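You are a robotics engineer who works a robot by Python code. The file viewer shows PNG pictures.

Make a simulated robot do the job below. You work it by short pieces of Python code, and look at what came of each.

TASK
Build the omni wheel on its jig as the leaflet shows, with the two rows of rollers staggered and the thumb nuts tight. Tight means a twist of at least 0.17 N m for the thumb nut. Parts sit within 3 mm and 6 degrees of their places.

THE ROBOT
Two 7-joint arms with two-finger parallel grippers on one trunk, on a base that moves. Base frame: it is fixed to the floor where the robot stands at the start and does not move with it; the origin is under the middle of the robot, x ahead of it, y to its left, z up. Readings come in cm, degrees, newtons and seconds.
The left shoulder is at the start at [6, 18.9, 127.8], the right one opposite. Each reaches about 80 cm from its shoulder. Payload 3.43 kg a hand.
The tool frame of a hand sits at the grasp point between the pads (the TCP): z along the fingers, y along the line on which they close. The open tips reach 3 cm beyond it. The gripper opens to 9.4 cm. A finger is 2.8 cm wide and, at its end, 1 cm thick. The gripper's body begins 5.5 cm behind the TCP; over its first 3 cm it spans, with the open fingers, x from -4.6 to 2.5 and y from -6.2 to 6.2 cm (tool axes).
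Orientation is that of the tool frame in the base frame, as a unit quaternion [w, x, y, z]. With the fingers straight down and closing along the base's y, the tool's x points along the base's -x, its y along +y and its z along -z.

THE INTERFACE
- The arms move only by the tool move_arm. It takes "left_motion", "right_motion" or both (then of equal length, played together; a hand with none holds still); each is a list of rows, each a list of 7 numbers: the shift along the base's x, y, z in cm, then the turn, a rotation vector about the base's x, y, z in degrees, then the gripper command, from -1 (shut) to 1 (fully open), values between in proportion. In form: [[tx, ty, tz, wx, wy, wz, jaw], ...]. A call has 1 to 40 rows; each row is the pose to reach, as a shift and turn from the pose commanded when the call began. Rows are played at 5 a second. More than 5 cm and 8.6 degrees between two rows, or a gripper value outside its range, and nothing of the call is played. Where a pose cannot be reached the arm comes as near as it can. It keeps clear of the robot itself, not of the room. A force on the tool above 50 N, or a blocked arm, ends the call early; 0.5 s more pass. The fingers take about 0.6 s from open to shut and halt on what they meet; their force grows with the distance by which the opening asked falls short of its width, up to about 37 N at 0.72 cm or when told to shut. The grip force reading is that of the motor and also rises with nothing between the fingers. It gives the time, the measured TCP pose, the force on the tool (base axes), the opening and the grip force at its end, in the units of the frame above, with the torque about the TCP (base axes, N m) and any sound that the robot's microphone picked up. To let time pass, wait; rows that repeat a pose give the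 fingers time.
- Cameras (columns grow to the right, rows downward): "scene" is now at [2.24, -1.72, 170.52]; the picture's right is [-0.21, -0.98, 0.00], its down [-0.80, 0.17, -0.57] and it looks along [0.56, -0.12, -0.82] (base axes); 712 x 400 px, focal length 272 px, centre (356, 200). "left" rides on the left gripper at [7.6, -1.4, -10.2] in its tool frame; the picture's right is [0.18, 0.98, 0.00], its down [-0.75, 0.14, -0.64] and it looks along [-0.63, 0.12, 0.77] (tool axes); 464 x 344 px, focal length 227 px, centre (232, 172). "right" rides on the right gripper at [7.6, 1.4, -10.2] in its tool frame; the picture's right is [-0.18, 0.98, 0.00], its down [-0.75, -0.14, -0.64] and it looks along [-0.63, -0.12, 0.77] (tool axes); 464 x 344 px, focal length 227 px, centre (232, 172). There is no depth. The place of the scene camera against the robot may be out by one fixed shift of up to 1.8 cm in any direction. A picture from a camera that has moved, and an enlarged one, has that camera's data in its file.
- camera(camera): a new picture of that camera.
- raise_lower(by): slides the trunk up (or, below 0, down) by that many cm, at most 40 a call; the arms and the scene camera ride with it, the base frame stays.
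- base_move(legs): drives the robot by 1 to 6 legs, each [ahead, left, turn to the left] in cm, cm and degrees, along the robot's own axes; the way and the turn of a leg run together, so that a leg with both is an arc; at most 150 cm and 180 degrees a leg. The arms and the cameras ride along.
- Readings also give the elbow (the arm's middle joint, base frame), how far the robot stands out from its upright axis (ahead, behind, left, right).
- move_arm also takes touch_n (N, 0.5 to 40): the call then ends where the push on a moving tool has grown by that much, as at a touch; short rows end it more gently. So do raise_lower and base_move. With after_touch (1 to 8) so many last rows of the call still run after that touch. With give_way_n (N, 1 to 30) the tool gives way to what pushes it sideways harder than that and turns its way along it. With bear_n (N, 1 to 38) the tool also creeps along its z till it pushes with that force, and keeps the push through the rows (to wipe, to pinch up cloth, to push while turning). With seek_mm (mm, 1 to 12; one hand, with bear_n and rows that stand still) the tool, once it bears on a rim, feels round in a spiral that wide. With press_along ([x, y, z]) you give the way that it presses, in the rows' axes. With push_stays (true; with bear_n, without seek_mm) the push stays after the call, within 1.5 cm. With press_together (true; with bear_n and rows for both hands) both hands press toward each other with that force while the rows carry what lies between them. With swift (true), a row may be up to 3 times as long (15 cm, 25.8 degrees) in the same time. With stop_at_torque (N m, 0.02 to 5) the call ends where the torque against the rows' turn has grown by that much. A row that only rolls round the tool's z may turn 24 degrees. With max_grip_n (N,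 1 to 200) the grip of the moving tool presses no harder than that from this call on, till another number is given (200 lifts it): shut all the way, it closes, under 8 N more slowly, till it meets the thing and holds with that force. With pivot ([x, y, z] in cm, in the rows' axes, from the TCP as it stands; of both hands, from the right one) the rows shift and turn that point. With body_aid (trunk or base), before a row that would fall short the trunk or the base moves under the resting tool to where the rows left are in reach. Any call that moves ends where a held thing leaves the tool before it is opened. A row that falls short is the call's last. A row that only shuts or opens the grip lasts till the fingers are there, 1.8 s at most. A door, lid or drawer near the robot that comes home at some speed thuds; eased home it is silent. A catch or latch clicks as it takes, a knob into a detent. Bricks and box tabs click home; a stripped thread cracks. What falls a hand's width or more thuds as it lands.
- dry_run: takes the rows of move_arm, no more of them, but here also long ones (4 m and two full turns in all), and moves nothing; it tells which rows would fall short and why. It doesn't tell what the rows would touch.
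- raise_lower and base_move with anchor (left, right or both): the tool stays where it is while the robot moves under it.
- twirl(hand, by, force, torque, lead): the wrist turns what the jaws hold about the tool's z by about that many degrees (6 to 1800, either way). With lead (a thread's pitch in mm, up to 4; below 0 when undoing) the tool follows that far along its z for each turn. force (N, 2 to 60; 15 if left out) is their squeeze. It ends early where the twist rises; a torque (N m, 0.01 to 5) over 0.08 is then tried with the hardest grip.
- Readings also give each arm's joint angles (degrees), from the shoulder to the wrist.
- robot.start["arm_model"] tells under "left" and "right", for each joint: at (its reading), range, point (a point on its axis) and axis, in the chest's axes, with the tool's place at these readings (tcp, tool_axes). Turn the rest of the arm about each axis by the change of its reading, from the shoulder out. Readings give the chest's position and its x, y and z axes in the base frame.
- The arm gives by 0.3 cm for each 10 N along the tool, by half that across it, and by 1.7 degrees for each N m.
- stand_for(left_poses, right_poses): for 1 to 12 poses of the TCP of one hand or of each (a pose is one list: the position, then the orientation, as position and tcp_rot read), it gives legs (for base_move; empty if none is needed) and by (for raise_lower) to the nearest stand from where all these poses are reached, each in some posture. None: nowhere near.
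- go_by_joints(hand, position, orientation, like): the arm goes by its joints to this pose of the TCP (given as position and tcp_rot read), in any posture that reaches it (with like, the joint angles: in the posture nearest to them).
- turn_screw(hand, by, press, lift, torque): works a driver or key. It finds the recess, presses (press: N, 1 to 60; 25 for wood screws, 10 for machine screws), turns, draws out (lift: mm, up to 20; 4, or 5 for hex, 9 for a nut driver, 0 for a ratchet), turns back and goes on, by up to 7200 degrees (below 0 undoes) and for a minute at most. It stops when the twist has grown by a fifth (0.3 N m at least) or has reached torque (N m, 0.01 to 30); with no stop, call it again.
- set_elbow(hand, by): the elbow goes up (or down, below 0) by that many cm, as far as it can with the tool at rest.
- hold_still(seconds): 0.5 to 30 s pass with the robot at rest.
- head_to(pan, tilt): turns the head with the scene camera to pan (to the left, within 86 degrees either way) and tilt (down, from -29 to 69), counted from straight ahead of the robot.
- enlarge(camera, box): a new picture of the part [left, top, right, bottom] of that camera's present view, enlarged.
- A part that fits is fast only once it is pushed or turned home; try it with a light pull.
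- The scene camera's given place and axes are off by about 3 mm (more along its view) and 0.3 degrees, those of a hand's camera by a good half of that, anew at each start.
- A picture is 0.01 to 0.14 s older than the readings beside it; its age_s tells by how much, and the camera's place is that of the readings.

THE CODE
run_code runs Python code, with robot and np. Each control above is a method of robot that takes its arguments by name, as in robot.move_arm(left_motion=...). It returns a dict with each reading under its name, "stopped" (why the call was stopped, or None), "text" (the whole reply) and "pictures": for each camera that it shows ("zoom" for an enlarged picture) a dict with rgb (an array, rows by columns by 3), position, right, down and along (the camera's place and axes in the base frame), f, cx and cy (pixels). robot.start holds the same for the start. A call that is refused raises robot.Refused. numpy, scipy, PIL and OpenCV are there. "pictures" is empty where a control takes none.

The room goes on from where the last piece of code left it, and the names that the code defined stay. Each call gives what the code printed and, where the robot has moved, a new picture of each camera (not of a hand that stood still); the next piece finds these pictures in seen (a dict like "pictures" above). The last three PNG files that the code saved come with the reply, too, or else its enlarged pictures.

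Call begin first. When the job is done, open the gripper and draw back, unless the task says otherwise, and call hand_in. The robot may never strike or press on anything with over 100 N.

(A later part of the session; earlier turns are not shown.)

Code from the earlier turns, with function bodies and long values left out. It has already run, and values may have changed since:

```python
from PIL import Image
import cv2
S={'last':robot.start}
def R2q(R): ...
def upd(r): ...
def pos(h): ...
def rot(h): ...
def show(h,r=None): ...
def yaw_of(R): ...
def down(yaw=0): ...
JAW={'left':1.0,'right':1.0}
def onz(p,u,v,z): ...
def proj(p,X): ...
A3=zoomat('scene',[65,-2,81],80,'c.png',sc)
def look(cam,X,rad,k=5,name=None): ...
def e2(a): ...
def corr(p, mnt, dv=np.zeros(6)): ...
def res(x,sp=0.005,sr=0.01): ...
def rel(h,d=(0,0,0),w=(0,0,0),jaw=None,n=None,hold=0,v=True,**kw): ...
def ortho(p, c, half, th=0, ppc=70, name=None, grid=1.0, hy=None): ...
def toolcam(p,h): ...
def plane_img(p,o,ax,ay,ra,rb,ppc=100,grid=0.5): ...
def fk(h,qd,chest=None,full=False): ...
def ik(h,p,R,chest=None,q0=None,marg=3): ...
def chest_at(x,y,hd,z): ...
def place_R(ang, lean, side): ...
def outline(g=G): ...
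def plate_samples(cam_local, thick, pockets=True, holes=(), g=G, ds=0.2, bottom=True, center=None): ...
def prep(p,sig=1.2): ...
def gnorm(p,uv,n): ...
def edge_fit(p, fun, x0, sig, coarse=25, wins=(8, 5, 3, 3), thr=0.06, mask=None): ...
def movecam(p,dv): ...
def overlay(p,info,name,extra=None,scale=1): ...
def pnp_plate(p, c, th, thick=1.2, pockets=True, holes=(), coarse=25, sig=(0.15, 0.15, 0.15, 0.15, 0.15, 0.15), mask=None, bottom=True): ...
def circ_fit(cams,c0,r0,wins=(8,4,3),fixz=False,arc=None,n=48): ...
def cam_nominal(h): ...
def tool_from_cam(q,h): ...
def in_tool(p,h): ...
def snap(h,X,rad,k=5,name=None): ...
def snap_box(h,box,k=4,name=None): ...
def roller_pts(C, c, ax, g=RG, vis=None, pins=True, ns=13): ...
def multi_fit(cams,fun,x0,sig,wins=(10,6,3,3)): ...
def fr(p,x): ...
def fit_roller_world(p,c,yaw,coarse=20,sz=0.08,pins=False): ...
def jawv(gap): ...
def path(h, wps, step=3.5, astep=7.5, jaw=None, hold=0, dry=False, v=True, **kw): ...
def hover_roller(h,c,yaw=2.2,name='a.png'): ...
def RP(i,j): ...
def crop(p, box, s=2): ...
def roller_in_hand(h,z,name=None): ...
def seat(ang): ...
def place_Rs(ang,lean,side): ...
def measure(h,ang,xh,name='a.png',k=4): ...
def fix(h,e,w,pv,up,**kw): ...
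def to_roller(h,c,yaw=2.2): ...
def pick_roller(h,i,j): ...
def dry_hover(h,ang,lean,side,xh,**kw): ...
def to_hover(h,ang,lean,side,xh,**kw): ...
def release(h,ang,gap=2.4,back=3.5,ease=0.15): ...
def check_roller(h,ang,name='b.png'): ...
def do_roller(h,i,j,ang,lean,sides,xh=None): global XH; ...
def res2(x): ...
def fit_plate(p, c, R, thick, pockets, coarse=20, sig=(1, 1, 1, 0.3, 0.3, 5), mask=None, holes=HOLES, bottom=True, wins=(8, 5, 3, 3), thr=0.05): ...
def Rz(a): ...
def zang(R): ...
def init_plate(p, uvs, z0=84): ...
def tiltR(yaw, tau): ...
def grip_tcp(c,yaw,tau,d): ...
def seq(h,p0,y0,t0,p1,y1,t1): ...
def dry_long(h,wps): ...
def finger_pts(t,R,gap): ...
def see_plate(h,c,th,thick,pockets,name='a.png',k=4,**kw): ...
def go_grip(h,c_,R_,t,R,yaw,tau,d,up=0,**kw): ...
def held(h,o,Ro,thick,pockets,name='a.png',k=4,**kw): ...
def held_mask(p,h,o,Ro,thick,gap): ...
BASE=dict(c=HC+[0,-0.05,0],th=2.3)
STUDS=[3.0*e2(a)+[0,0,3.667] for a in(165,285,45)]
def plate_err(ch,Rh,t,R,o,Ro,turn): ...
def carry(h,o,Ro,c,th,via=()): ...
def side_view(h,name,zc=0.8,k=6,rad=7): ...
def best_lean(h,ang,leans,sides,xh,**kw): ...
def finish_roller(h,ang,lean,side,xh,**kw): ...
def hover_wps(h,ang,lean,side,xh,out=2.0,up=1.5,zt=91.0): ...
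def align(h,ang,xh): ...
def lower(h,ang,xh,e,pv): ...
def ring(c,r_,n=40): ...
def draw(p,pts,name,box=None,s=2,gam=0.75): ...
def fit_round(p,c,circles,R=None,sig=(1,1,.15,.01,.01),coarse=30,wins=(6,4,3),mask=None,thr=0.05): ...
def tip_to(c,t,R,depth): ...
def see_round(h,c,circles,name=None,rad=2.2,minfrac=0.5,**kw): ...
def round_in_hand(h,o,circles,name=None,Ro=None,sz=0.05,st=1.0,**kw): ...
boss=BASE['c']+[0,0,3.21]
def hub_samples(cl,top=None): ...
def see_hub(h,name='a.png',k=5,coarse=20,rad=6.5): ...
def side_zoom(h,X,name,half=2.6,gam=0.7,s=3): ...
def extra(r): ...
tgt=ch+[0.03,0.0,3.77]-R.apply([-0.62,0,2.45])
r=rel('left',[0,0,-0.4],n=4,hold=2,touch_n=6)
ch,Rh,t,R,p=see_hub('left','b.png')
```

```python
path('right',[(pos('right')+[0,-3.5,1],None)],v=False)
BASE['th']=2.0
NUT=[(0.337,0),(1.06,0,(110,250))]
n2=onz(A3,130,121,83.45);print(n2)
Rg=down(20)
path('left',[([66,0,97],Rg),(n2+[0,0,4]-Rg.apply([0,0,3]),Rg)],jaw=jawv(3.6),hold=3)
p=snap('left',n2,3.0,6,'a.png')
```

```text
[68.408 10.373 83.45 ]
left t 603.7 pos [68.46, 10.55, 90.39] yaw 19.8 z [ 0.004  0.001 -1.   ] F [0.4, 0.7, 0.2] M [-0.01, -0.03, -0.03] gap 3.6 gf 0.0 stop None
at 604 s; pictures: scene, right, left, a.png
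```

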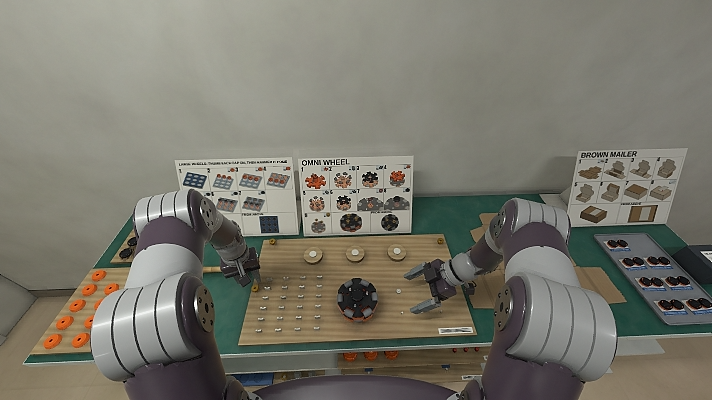

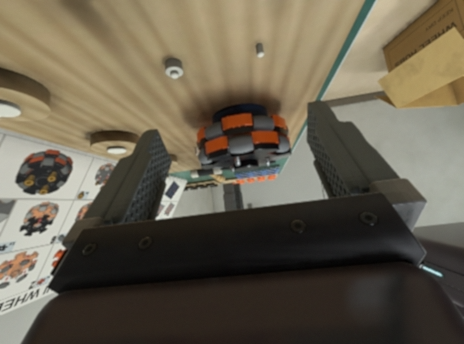

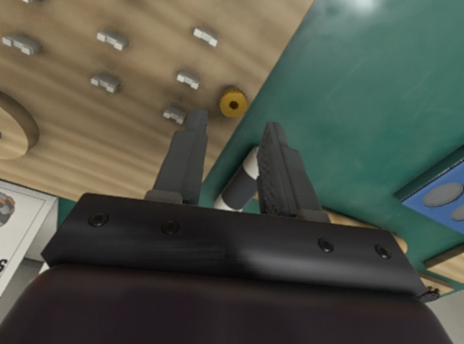

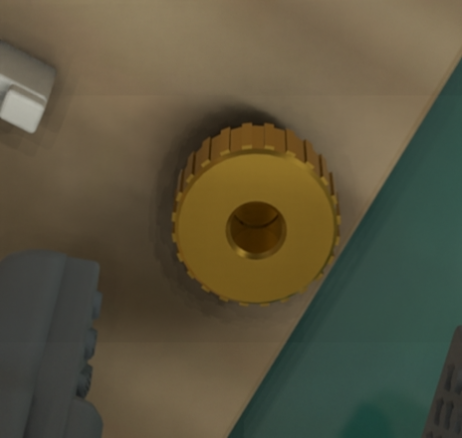

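```python
c=onz(p,256,229,83.45)
for r_ in(0.31,0.375,0.99,1.07): print(circ_fit([p],c,r_,wins=(2.5,2),fixz=True))
n2=c
Rg=down(90)
path('left',[(n2+[0,0,4]-Rg.apply([0,0,3]),Rg),(n2+[0,0,1.2]-Rg.apply([0,0,3]),Rg)],jaw=jawv(3.3),hold=3)
p2=snap('left',n2,2.0,6)
xn,m=circ_fit([p,p2],n2,0.375,wins=(8,4,2));print(xn,m)
xn2,m=circ_fit([p,p2],xn[:3],1.0,wins=(4,3,2));print(xn2,m)
draw(p2,np.vstack([ring(xn[:3],xn[3],20),ring(xn[:3],1.0)]),'a.png')
```

```text
(array([68.149, 10.433, 83.45 ,  0.339]), 0.1362792920069993)
(array([68.179, 10.449, 83.45 ,  0.393]), 0.09328550526833801)
(array([68.18 , 10.447, 83.45 ,  1.009]), 0.17080498118365292)
(array([68.172, 10.44 , 83.45 ,  1.068]), 0.37434461661936386)
left t 606.6 pos [68.1, 10.19, 87.57] yaw 90.2 z [ 0.001 -0.004 -1.   ] F [0.8, 0.3, 0.5] M [0.0, -0.06, -0.03] gap 3.34 gf 0.1 stop None
[68.138 10.425 83.579  0.394] 0.13987066798581868
[68.138 10.42  83.578  1.006] 0.2303318715932865
at 607 s; pictures: scene, left, a.png
```

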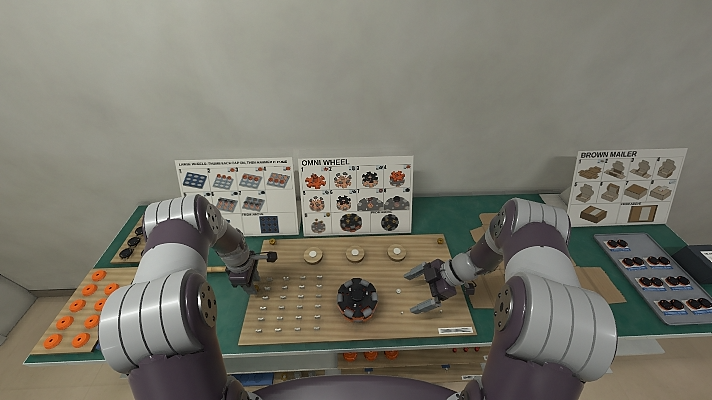

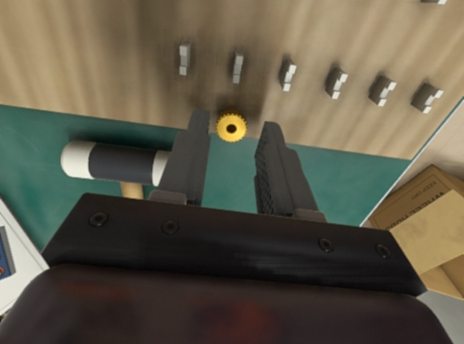

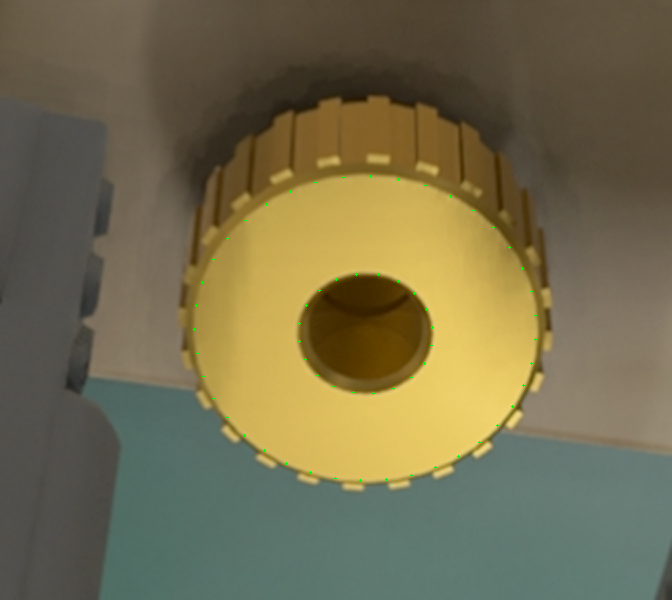

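```python
NUT=[(0.39,0),(1.0,0)]
n2=xn[:3]
def pick_nut(h,n,depth=0.75):
    c_,t,R,p=see_round(h,n,NUT,None,rad=1.9,sig=(1,1,.1,.01,.01),minfrac=0.6)
    rel(h,tip_to(c_,t,R,0.0)+[0,0,0.15],n=2,hold=3,v=False)
    c_,t,R,p=see_round(h,n,NUT,None,rad=1.9,sig=(1,1,.1,.01,.01),minfrac=0.6)
    d=c_-(t+R.apply([0,0,3-depth]))
    rel(h,d,n=3,hold=3,touch_n=4)
    c_,t,R,p=see_round(h,n,NUT,None,rad=1.9,sig=(1,1,.1,.01,.01),minfrac=0.6)
    d=c_-(t+R.apply([0,0,3-depth]))
    if np.linalg.norm(d)>0.11:
        rel(h,d*0.8,n=1,hold=3,v=False);c_,t,R,p=see_round(h,n,NUT,None,rad=1.9,sig=(1,1,.1,.01,.01),minfrac=0.6)
    o=R.inv().apply(c_-t)
    rel(h,jaw=-1,hold=5,max_grip_n=20)
    assert 1.85<S['last'][h+'_finger_gap']<2.25
    rel(h,[0,0,1],n=2,v=False);rel(h,[0,0,8.5],hold=2)
    return round_in_hand(h,o,NUT,'c.png',st=1.5)
o,Ro=pick_nut('left',n2)
def stud(i): return BASE['c']+Rz(BASE['th']).apply(STUDS[i])
Rg=down(130)
path('left',[(stud(2)+[0,0,5]-Rg.apply(o),Rg),(stud(2)+[0,0,2.7]-Rg.apply(o),Rg)],hold=3)
ch,Rh,t,R,p=see_hub('left');e=t+R.apply(o)-ch-Rh.apply(STUDS[2]);print('nut top rel. stud top',e)
ps=side_zoom('right',stud(2)+[0,0,.8],'b.png',half=2.6)
```

```text
round [68.146 10.384 83.652] inl 62 62 in tool [-0.165 -0.144  3.923]
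round [68.333 10.53  83.622] inl 60 62 in tool [0.074 0.141 3.1  ]
left t 609.1 pos [68.22, 10.46, 85.87] yaw 90.2 z [ 0.001 -0.004 -1.   ] F [-0.4, 0.2, 0.8] M [-0.02, 0.01, 0.0] gap 3.34 gf 0.1 stop None
round [68.264 10.385 83.64 ] inl 55 62 in tool [ 0.118 -0.003  2.232]
round [68.366 10.417 83.76 ] inl 55 62 in tool [ 0.029 -0.011  2.244]
left t 612.0 pos [68.08, 10.36, 85.98] yaw 90.2 z [-0.003 -0.006 -1.   ] F [0.0, 0.4, 0.1] M [-0.02, -0.01, -0.03] gap 2.09 gf 17.1 stop None
left t 613.9 pos [68.07, 10.29, 95.4] yaw 90.2 z [-0.003 -0.006 -1.   ] F [-0.3, 0.3, -1.1] M [0.04, 0.01, -0.04] gap 2.09 gf 17.1 stop None
in hand [ 0.039 -0.037  2.242] axis [ 0.028 -0.002  1.   ] inl 45 62
left t 617.2 pos [64.94, -20.08, 93.78] yaw 129.9 z [ 0.001  0.002 -1.   ] F [-0.5, -0.2, -0.4] M [0.01, 0.0, 0.0] gap 2.09 gf 17.7 stop None
hub corr [ 0.117  0.094  0.021  0.142  0.114 -0.226] inl 232 254 286
nut top rel. stud top [-0.116  0.231  2.595]
at 617 s; pictures: scene, left, c.png, a.png, b.png
```

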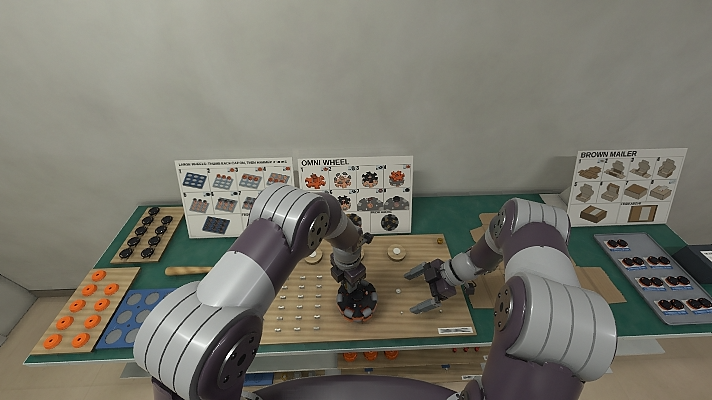

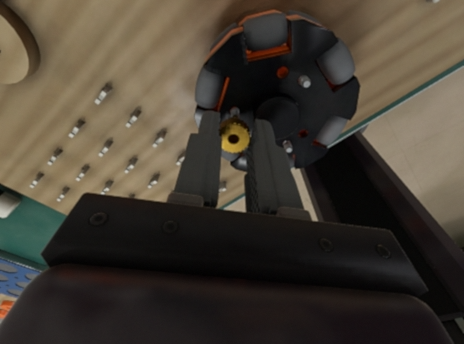

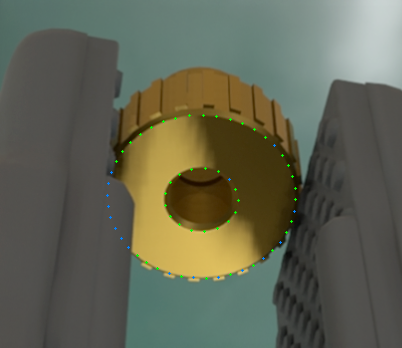

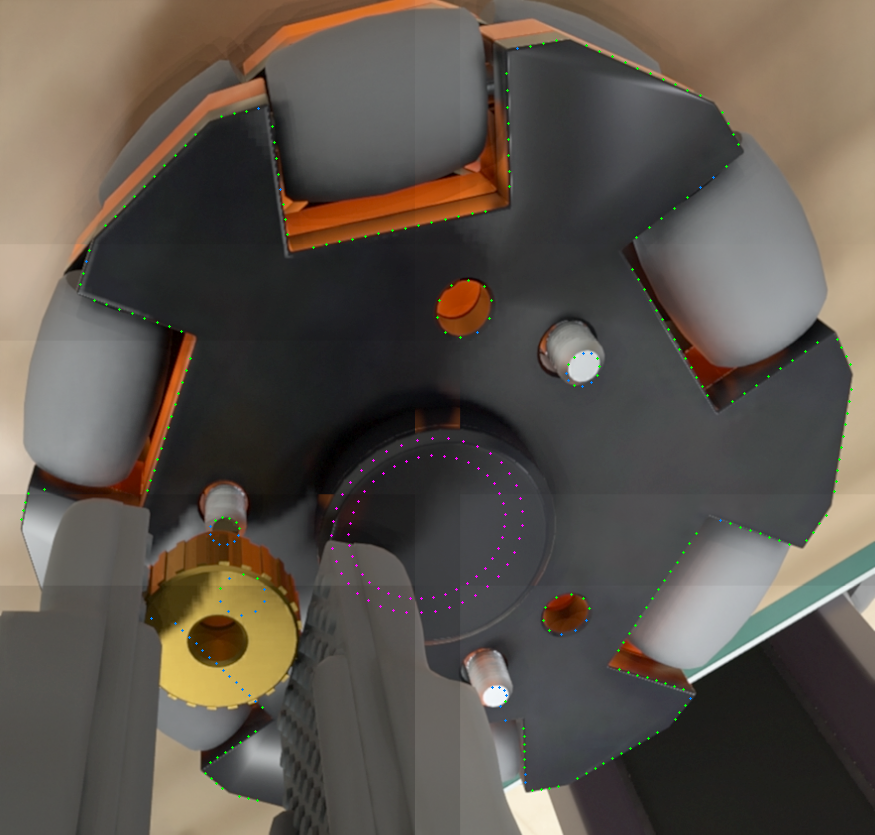

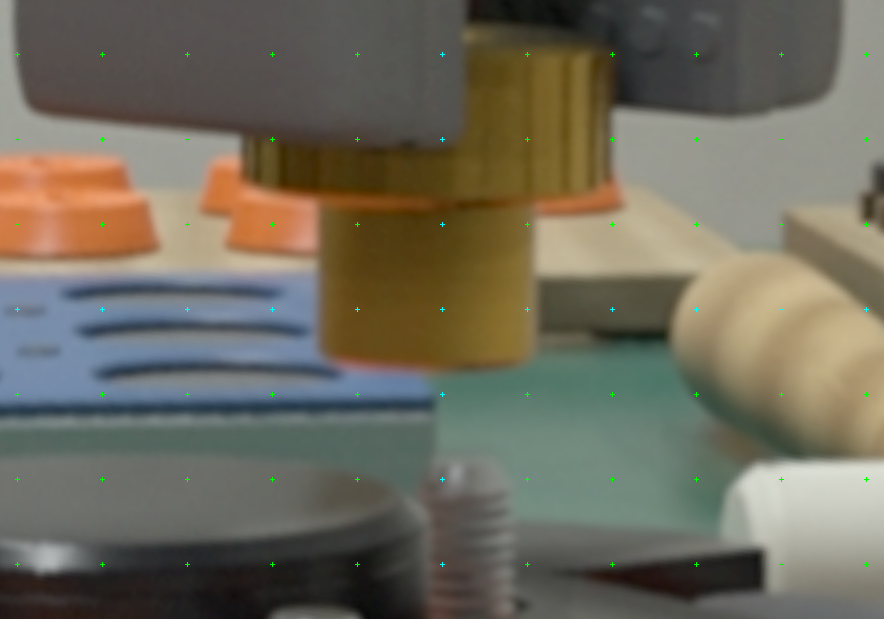

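```python
o=o+0.12*np.array([-0.61,0.12,1.0])
rel('left',[0.2,-0.29,-0.45],n=2,hold=3)
ch,Rh,t,R,p=see_hub('left');e=t+R.apply(o)-ch-Rh.apply(STUDS[2]);print('nut top rel. stud top',e)
ps=side_zoom('right',stud(2)+[0,0,.6],'b.png',half=2.6)
```

```text
left t 618.3 pos [65.19, -20.46, 93.16] yaw 129.9 z [ 0.001  0.002 -1.   ] F [-0.3, 0.8, 0.2] M [0.0, 0.0, 0.04] gap 2.09 gf 17.4 stop None
hub corr [ 0.074  0.082  0.091  0.111  0.084 -0.205] inl 220 239 264
nut top rel. stud top [ 0.048 -0.156  1.924]
at 618 s; pictures: scene, left, a.png, b.png
```

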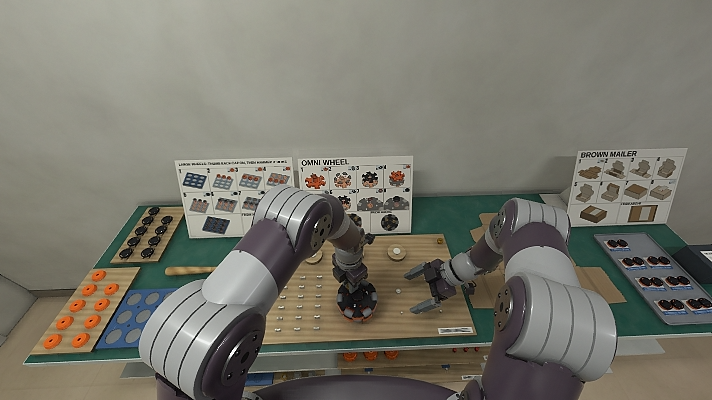

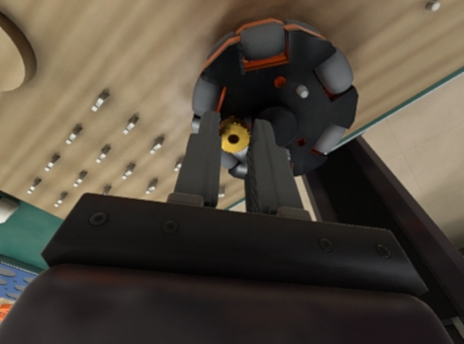

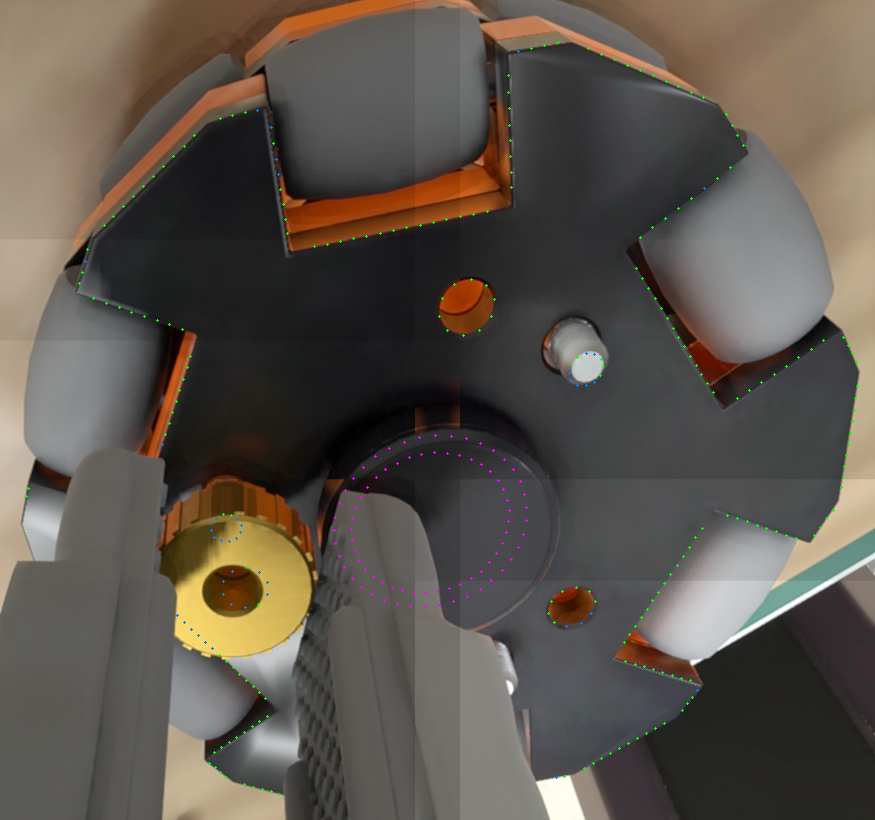

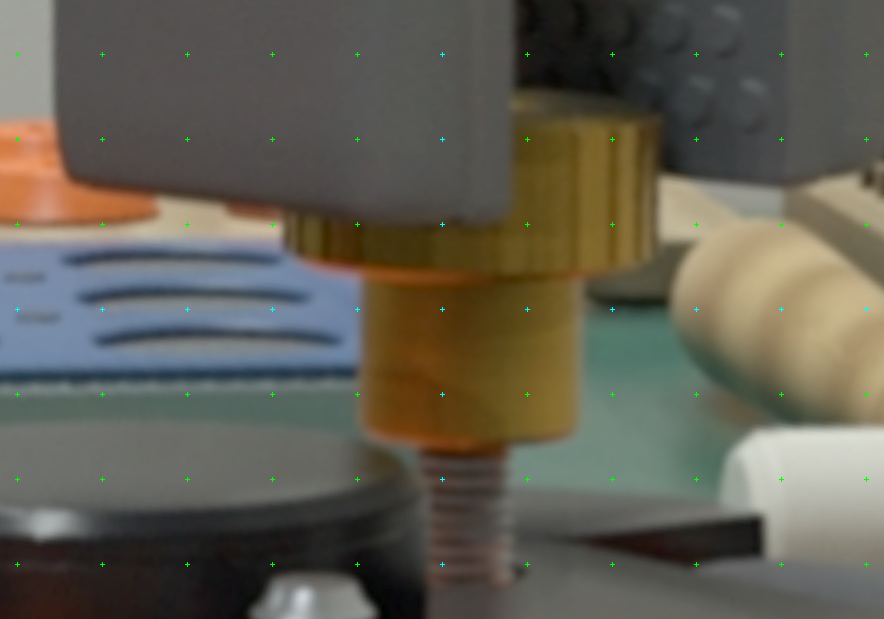

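```python
rel('left',[-0.02,0.11,0],n=1,hold=3)
ch,Rh,t,R,p=see_hub('left',None);e=t+R.apply(o)-ch-Rh.apply(STUDS[2]);print('nut top rel. stud top',e)
r=rel('left',[-e[0]*0.4,-e[1]*0.6,-0.6],n=8,hold=1,touch_n=4);extra(r)
ch,Rh,t,R,p=see_hub('left',None);e=t+R.apply(o)-ch-Rh.apply(STUDS[2]);print('nut top rel. stud top',e)
ps=side_zoom('right',stud(2)+[0,0,.6],'b.png',half=2.6)
```

```text
left t 619.2 pos [65.19, -20.43, 93.2] yaw 129.9 z [ 0.001  0.002 -1.   ] F [0.6, -0.2, -0.3] M [0.0, 0.01, 0.02] gap 2.09 gf 18.1 stop None
hub corr [ 0.094  0.038  0.075  0.067  0.077 -0.202] inl 215 238 265
nut top rel. stud top [ 0.053 -0.038  1.932]
left t 621.6 pos [65.17, -20.42, 92.67] yaw 129.9 z [ 0.001  0.002 -1.   ] F [-0.5, -1.2, -1.0] M [0.01, -0.01, -0.02] gap 2.09 gf 17.2 stop stopped in row 9 (left hand): the force on the tool changed by as much as was asked; the commanded pose now lies on the row's line, as far along as the tool got
["stopped in row 9 (left hand): the force on the tool changed by as much as was asked; the commanded pose now lies on the row's line, as far along as the tool got"]
hub corr [ 0.207 -0.039  0.124  0.109  0.133 -0.161] inl 222 240 260
nut top rel. stud top [ 0.016 -0.033  1.407]
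at 622 s; pictures: scene, left, b.png
```

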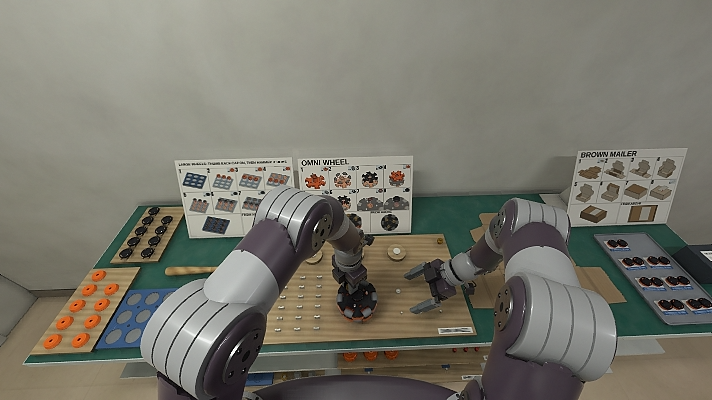

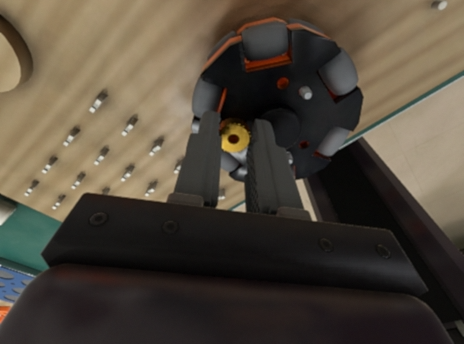

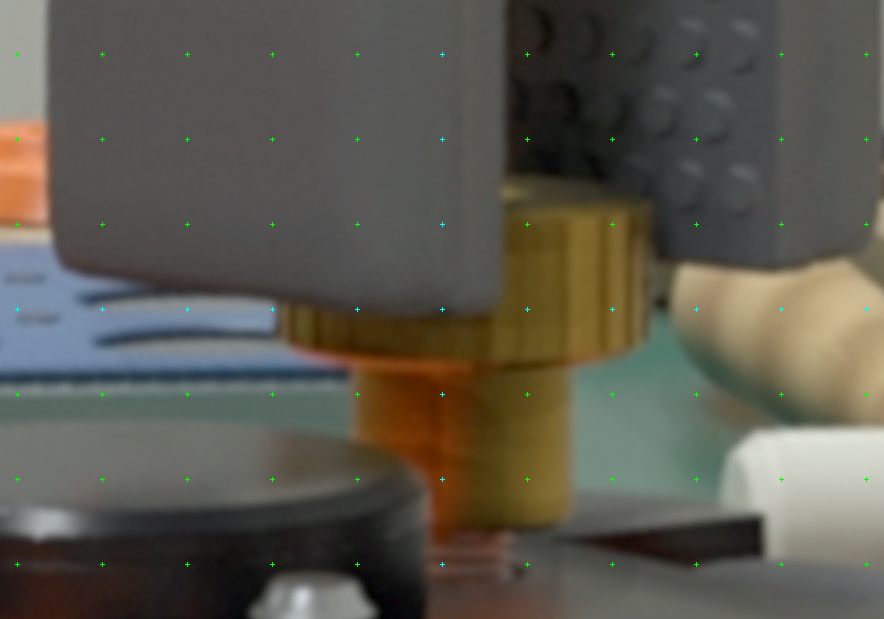

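```python
def roll(h,deg,step=12,**kw):
    n=int(np.ceil(abs(deg)/step));z=rot(h).apply([0,0,1]);z=np.array([0,0,-1.])
    rows=[[0,0,0,*map(float,z*deg*k/n),float(JAW[h])] for k in range(1,n+1)]
    r=upd(robot.move_arm(**{h+'_motion':rows},**kw));show(h);extra(r);return r
r=roll('left',300,bear_n=4,stop_at_torque=0.15)
ps=side_zoom('right',stud(2)+[0,0,.6],'b.png',half=2.6)
print(r['left_joint angles'])
```

```text
left t 627.0 pos [65.12, -20.41, 92.55] yaw -170.4 z [-0.006  0.001 -1.   ] F [-0.7, 0.6, 4.1] M [0.01, -0.01, 0.02] gap 2.09 gf 18.0 stop None
[]
[-25.6, 32.0, 40.4, 80.8, 0.2, 27.0, -144.6]
at 627 s; pictures: scene, left, b.png
```

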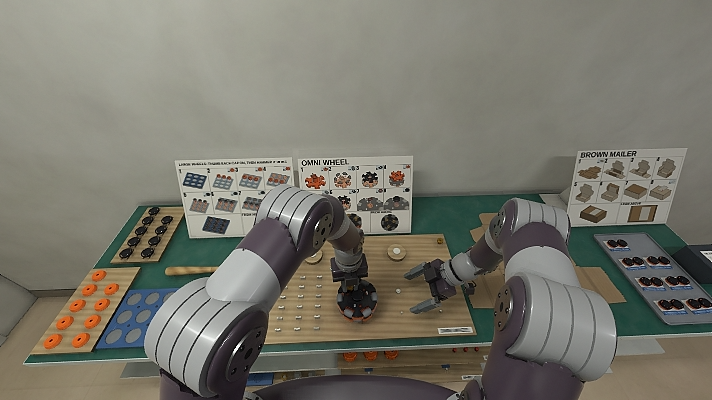

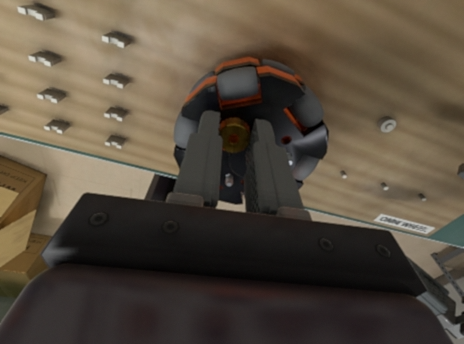

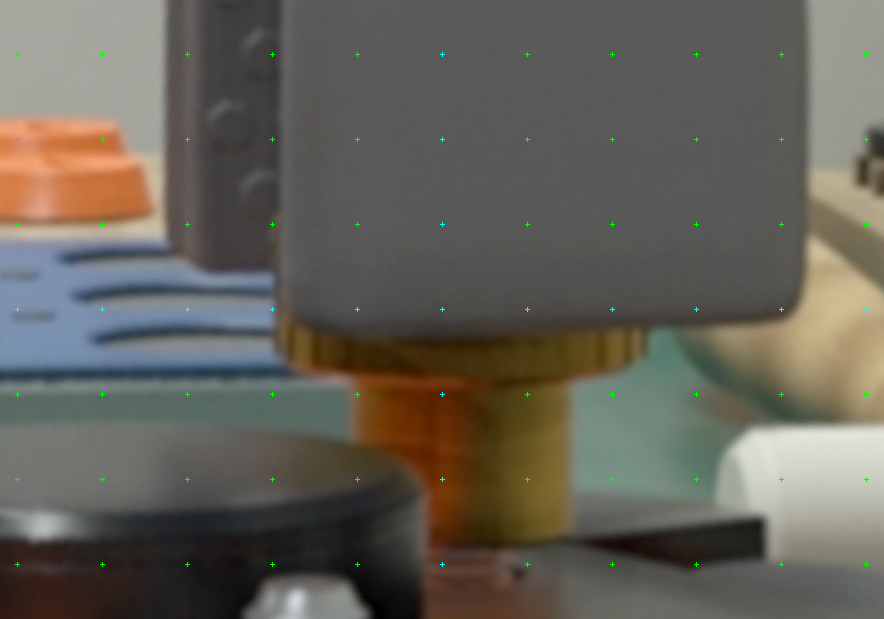

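```python
r=upd(robot.twirl(hand='left',by=1080,force=20,torque=0.24,lead=1.25));print(r['text'])
ps=side_zoom('right',stud(2)+[0,0,.6],'b.png',half=2.6)
```

```text
time: 686.9
left_position: [65.06, -20.46, 92.3]
left_tcp_rot: [-0.006, 0.997, 0.081, -0.004]
left_contact_force: [-0.4, -0.2, -0.1]
left_mean force: [0.12, -0.07, -0.28]
left_moment: [0.0, 0.0, -0.03]
left_finger_gap: 3.29
left_grasp_force: 0.0
left_joint angles: [-25.9, 34.7, 36.0, 83.7, -0.9, 26.2, -143.8]
left_elbow: [51.82, -14.01, 135.82]
right_position: [63.32, -40.07, 91.02]
right_tcp_rot: [-0.25, 0.672, -0.648, -0.258]
right_contact_force: [0.0, -0.1, -0.2]
right_mean force: [-0.01, -0.01, -0.09]
right_moment: [0.01, -0.04, 0.02]
right_finger_gap: 9.38
right_grasp_force: 0.1
right_joint angles: [20.3, 36.6, 49.0, 77.2, 53.2, 50.6, -159.5]
right_elbow: [52.78, -49.96, 131.05]
trunk travel left (down, up): [-78.0, 21.0]
robot x, y, heading: [23.42, -21.09, -0.2]
stands out: [52.2, 25.2, 27.5, 37.6]
chest position: [23.32, -21.8, 120.62]
chest axes: [[1.0, -0.005, -0.0018], [0.005, 1.0, 0.0009], [0.0018, -0.0009, 1.0]]
head pan, tilt: [0.0, 45.0]
fingers rolled: 1080.0
strokes: 7
at 687 s; pictures: scene, left, b.png
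```

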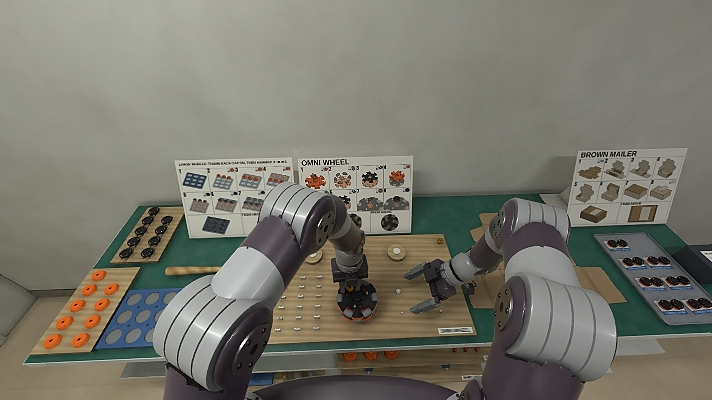

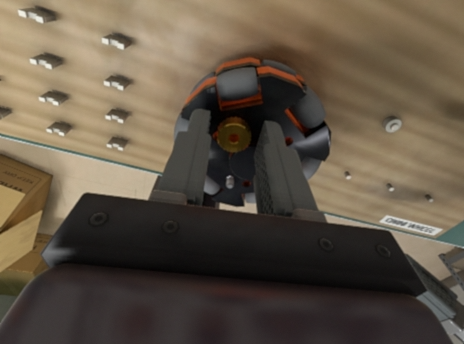

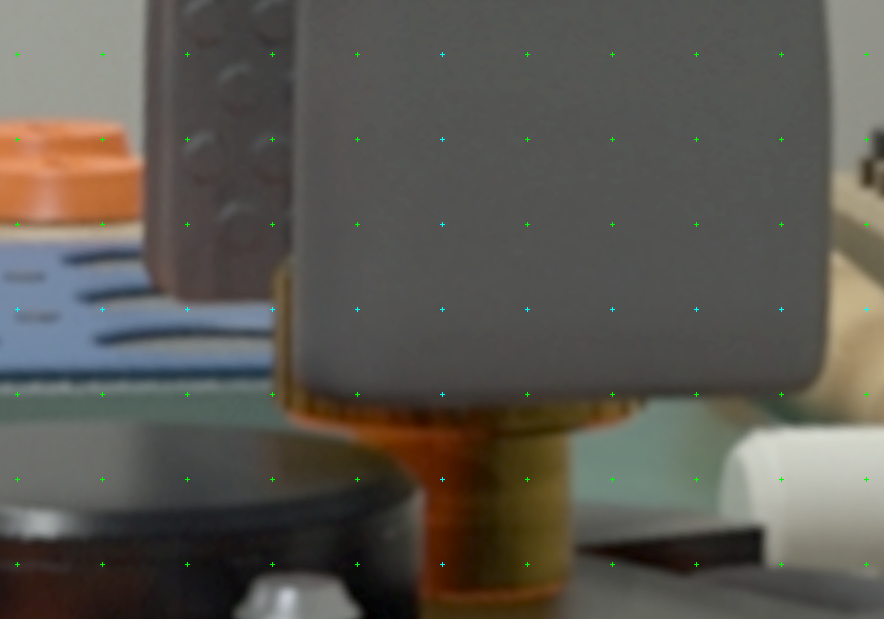

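```python
JAW['left']=jawv(3.3)
rel('left',[0,0,0.08],n=1,v=False)
roll('left',-270,step=20)
rel('left',jaw=-1,hold=5,max_grip_n=35)
print(upd(robot.hold_still(seconds=1))['left_moment'])
r=roll('left',120,step=4,stop_at_torque=0.15)
print(upd(robot.hold_still(seconds=1))['text'][:400])
```

```text
left t 690.8 pos [65.12, -20.3, 92.25] yaw 99.7 z [ 0.003  0.01  -1.   ] F [0.0, 1.1, -0.4] M [0.0, -0.01, 0.01] gap 3.29 gf 0.0 stop None
[]
left t 692.3 pos [65.05, -20.46, 92.22] yaw 99.1 z [ 0.01   0.012 -1.   ] F [-1.5, -1.8, 1.1] M [-0.02, 0.03, 0.02] gap 2.03 gf 36.8 stop None
[-0.02, 0.03, 0.03]
left t 700.9 pos [65.03, -20.42, 92.22] yaw -2.3 z [-0.002 -0.004 -1.   ] F [-1.5, 0.7, -0.1] M [-0.06, -0.01, -0.02] gap 2.03 gf 37.1 stop stopped in row 26 (left hand): the torque grew by the amount asked; the commanded pose is now the measured one
['stopped in row 26 (left hand): the torque grew by the amount asked; the commanded pose is now the measured one']
time: 701.9
left_position: [65.02, -20.41, 92.22]
left_tcp_rot: [-0.001, 0.019, 1.0, -0.002]
left_contact_force: [-1.0, 0.3, 0.6]
left_mean force: [-0.8, 0.31, 0.07]
left_moment: [-0.09, -0.01, -0.02]
left_finger_gap: 2.03
left_grasp_force: 37.1
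left_joint angles: [-25.6, 34.5, 35.7, 85.0, 0.7, 24.6, 23.0]
left_elbow: [51.89, -13.98, 136.03]
right_position: [63.32, -40.07, 91.02]
right_tcp_rot: [-
at 702 s; pictures: scene, left
```

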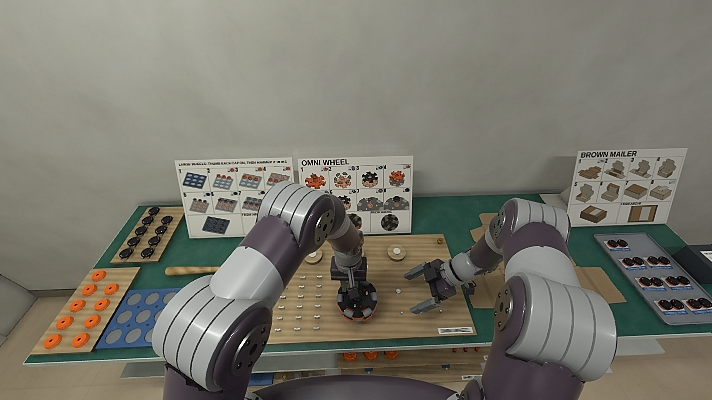

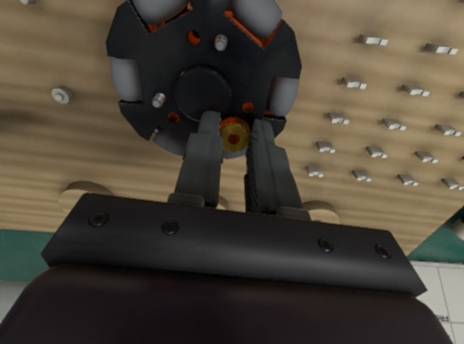

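```python
def mz(h,n=4):
    return float(np.mean([upd(robot.hold_still(seconds=0.5))[h+'_moment'][2] for _ in range(n)]))
def snug(h,target=0.23,step=1.5,maxn=25,zero=0.0):
    log=[]
    for i in range(maxn):
        r=rel(h,w=[0,0,-step],n=1,hold=1,v=False);m0=r[h+'_moment'][2];m=mz(h,3)-zero
        log.append((round(yaw_of(rot(h).as_matrix()),1),m0,round(m,3)))
        if m>=target: break
    print(log);extra(r);return m
snug('left')
```

```text
[(np.float64(-3.4), 0.12, 0.1), (np.float64(-4.8), 0.17, 0.087), (np.float64(-6.4), 0.15, 0.063), (np.float64(-7.7), 0.12, 0.07), (np.float64(-9.2), 0.16, 0.063), (np.float64(-10.7), 0.13, 0.08), (np.float64(-12.4), 0.12, 0.063), (np.float64(-13.8), 0.14, 0.07), (np.float64(-15.3), 0.07, 0.073), (np.float64(-16.7), 0.16, 0.057), (np.float64(-17.9), 0.16, 0.063), (np.float64(-19.9), 0.12, 0.083), (np.float64(-21.3), 0.17, 0.053), (np.float64(-23.0), 0.12, 0.083), (np.float64(-24.5), 0.15, 0.033), (np.float64(-25.9), 0.12, 0.073), (np.float64(-27.3), 0.17, 0.08), (np.float64(-28.7), 0.13, 0.077), (np.float64(-30.1), 0.11, 0.083), (np.float64(-32.2), 0.19, 0.083), (np.float64(-33.6), 0.13, 0.087), (np.float64(-34.9), 0.15, 0.09), (np.float64(-36.5), 0.13, 0.087), (np.float64(-37.7), 0.19, 0.083), (np.float64(-39.6), 0.24, 0.1)]
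[]
at 753 s; pictures: scene, left
```

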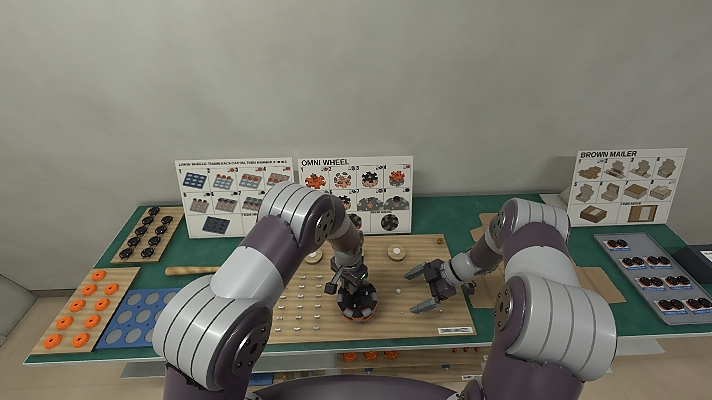

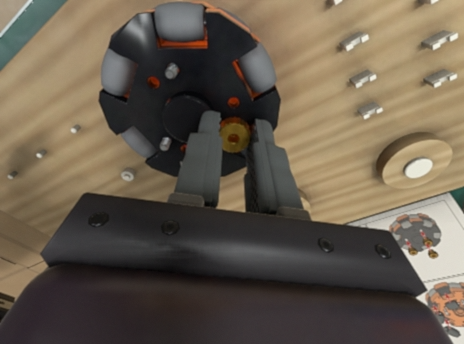

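```python
def nutpic(h,o):
    p=look(h,pos(h)+rot(h).apply(o)-[0,0,.3],1.7,6);q=in_tool(p,h)
    c,_,info=fit_round(q,np.array(o,float),NUT,rot(h).inv(),sig=(.3,.3,.1,.01,.01))
    a=np.arange(0,360,0.5);X=np.array([[c+r_*e2(t_) for t_ in a] for r_ in np.linspace(0.9,1.2,40)])
    uv=(proj(q,X)-0.5).astype(np.float32);return cv2.remap(p['rgb'],uv[...,0],uv[...,1],cv2.INTER_CUBIC),c
strips=[];s_,c=nutpic('left',[0,0,2.2]);strips.append(s_);print(c)
for i in range(3):
    r=roll('left',5,step=1.7);strips.append(nutpic('left',c)[0])
im=np.vstack(strips);im=np.hstack([im[:,-140:],im[:,:140],im[:,260:460]]);im=(255*(im/255)**0.6).astype(np.uint8)
Image.fromarray(cv2.resize(im,None,fx=2.5,fy=2.5,interpolation=cv2.INTER_CUBIC)).save('a.png')
```

```text
[ 0.122 -0.055  2.14 ]
left t 753.7 pos [65.1, -20.32, 92.25] yaw -43.8 z [-0.006 -0.004 -1.   ] F [0.3, 1.9, -0.3] M [0.07, 0.05, 0.21] gap 2.03 gf 36.8 stop None
[]
left t 754.5 pos [65.09, -20.32, 92.25] yaw -49.0 z [-0.004 -0.005 -1.   ] F [0.8, 2.1, 0.0] M [0.04, 0.07, 0.27] gap 2.03 gf 37.3 stop None
[]
left t 755.4 pos [65.1, -20.33, 92.25] yaw -53.7 z [-0.007 -0.001 -1.   ] F [-1.1, 2.9, -0.3] M [0.09, -0.01, 0.24] gap 2.04 gf 37.0 stop None
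[]
at 755 s; pictures: scene, left, a.png
```

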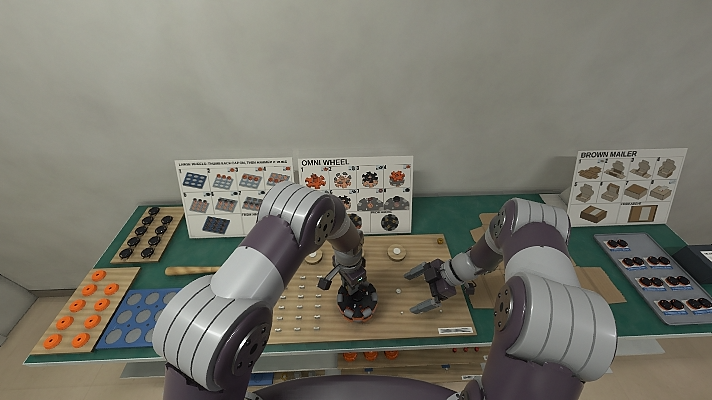

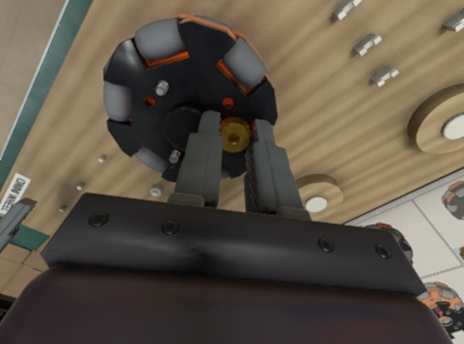

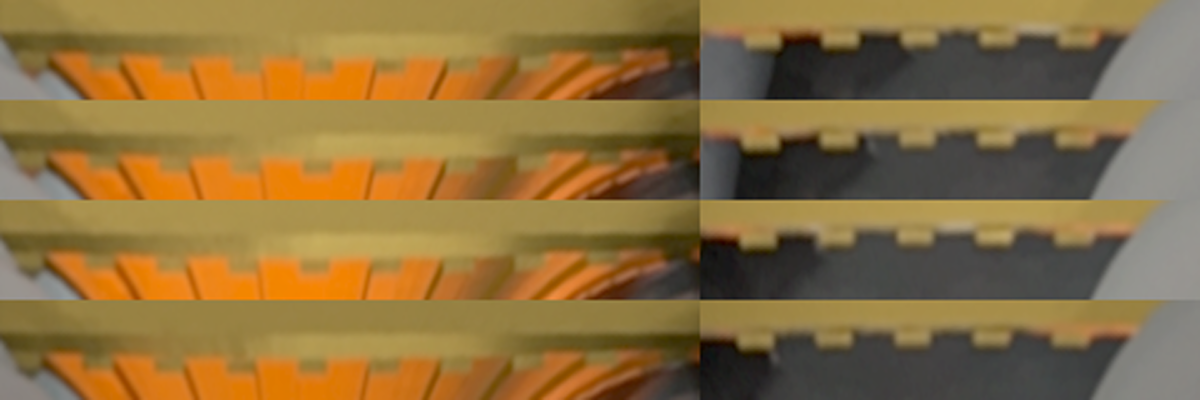

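```python
rel('left',jaw=jawv(3.3),hold=4)
rel('left',[0,0,4],n=3,hold=1)
ps=side_view('right','a.png')
n1=np.array([86.75,8.94,83.55])
for tau in(-6,-8,-10,-12,-14):
    Rg=tiltR(11,tau);print(tau,path('left',[([75,5,97],down(0)),(n1+[0,0,3]-Rg.apply([0,0,3]),Rg),(n1-Rg.apply([0,0,2.3]),Rg),(n1+[0,0,1]-Rg.apply([0,0,2.3]),Rg)],dry=True)[:160])
```

```text
left t 756.7 pos [65.08, -20.58, 92.21] yaw -54.5 z [-0.007 -0.01  -1.   ] F [-0.1, 0.2, -0.4] M [-0.01, -0.01, -0.01] gap 3.27 gf 0.0 stop None
left t 757.7 pos [65.02, -20.3, 96.38] yaw -54.5 z [-0.007 -0.01  -1.   ] F [0.2, 0.3, -0.6] M [0.01, 0.01, 0.01] gap 3.27 gf 0.0 stop None
-6 every row is in reach
-8 every row is in reach
-10 every row is in reach
-12 every row is in reach
-14 every row is in reach
at 758 s; pictures: scene, left, a.png
```

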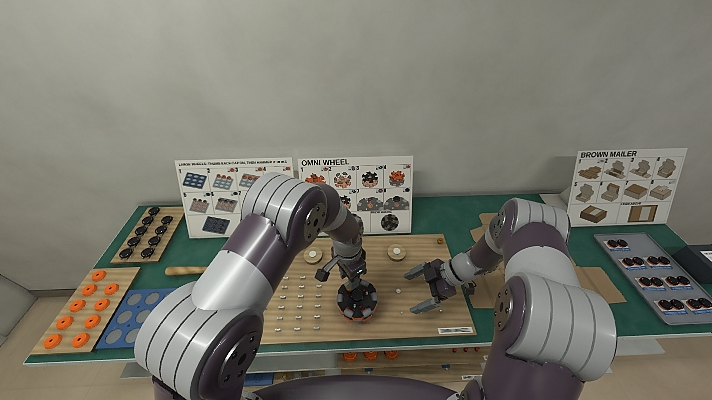

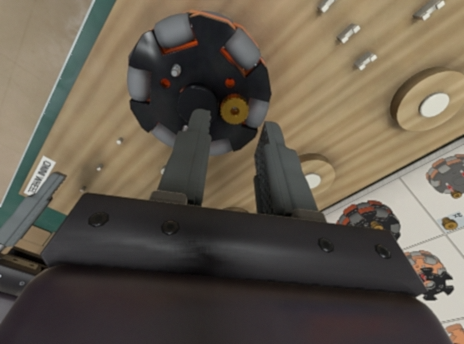

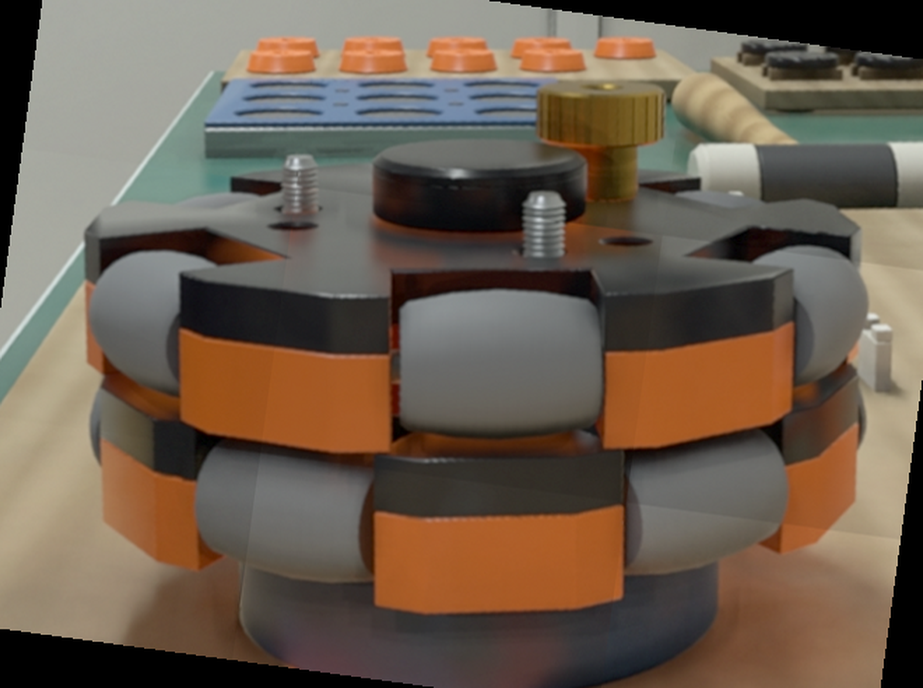

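```python
Rg=tiltR(11,-11)
path('left',[([72,0,97],down(-20)),(n1+[0,0,3.5]-Rg.apply([0,0,3]),Rg),(n1+[0,0,1.3]-Rg.apply([0,0,3]),Rg)],jaw=jawv(3.3),hold=3)
o,Ro=pick_nut('left',n1,depth=0.8)
```

```text
left t 761.8 pos [86.35, 8.71, 87.6] yaw 11.0 z [ 0.186  0.044 -0.982] F [0.4, 0.4, -0.3] M [0.01, -0.01, -0.02] gap 3.27 gf 0.0 stop None
round [86.668  8.856 83.782] inl 49 62 in tool [ 0.445 -0.022  3.786]
round [86.478  8.907 83.761] inl 48 62 in tool [-0.008  0.051  3.229]
left t 764.3 pos [86.2, 8.87, 85.92] yaw 11.0 z [ 0.186  0.044 -0.982] F [-0.8, 0.1, 0.5] M [-0.02, 0.01, -0.02] gap 3.27 gf 0.0 stop None
round [86.513  8.889 83.751] inl 54 62 in tool [-0.011 -0.101  2.215]
left t 766.3 pos [86.18, 8.88, 85.97] yaw 11.0 z [ 0.182  0.041 -0.982] F [-1.1, -0.5, -0.1] M [0.01, 0.02, 0.01] gap 2.09 gf 17.7 stop None
left t 768.3 pos [86.0, 8.64, 95.5] yaw 11.0 z [ 0.182  0.041 -0.982] F [-0.4, 0.2, 0.1] M [0.01, 0.01, 0.02] gap 2.09 gf 17.7 stop None
in hand [-0.03  -0.054  2.237] axis [-0.001  0.016  1.   ] inl 54 62
at 768 s; pictures: scene, left, c.png
```

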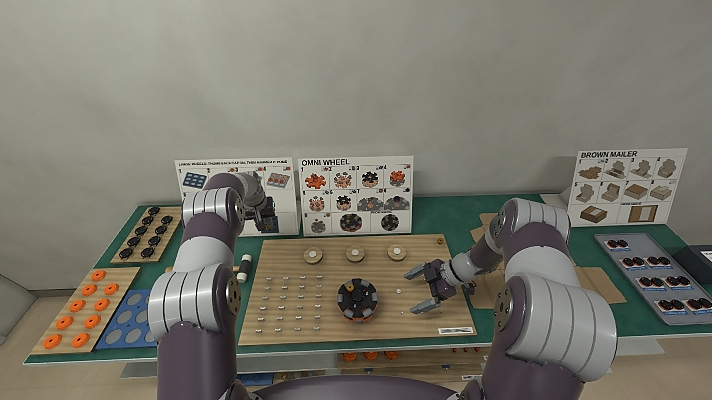

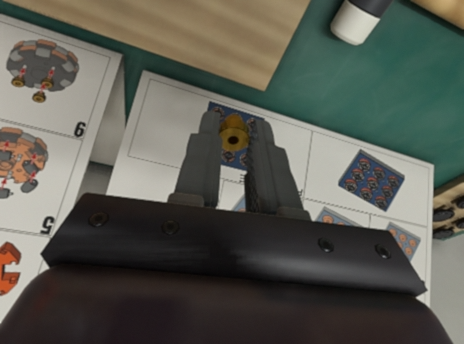

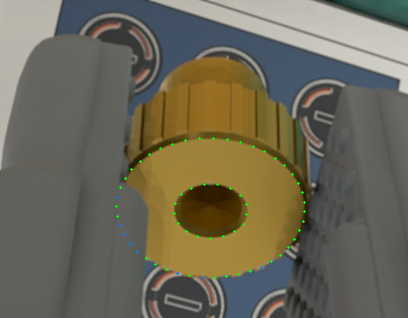

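```python
o=o+0.15*np.array([-0.61,0.12,1.0]);FREE=[0,1]
Rg=tiltR(0,-11)
path('left',[([75,0,97],Rg),(stud(0)+[0,0,5]-Rg.apply(o),Rg),(stud(0)+[0,0,2.6]-Rg.apply(o),Rg)],hold=3)
ch,Rh,t,R,p=see_hub('left');e=t+R.apply(o)-ch-Rh.apply(STUDS[0]);print('nut top rel. stud top',e,zang(Rh))
ps=side_zoom('right',stud(0)+[0,0,.8],'b.png',half=2.6)
```

```text
left t 772.5 pos [59.55, -21.74, 93.45] yaw 0.3 z [ 0.193  0.006 -0.981] F [0.3, 0.2, -0.5] M [0.01, -0.02, 0.01] gap 2.1 gf 18.0 stop None
hub corr [-0.078 -0.004  0.139 -0.246  0.239 -0.444] inl 190 213 230
nut top rel. stud top [0.169 0.131 2.369] 1.5555606971191889
at 773 s; pictures: scene, left, a.png, b.png
```

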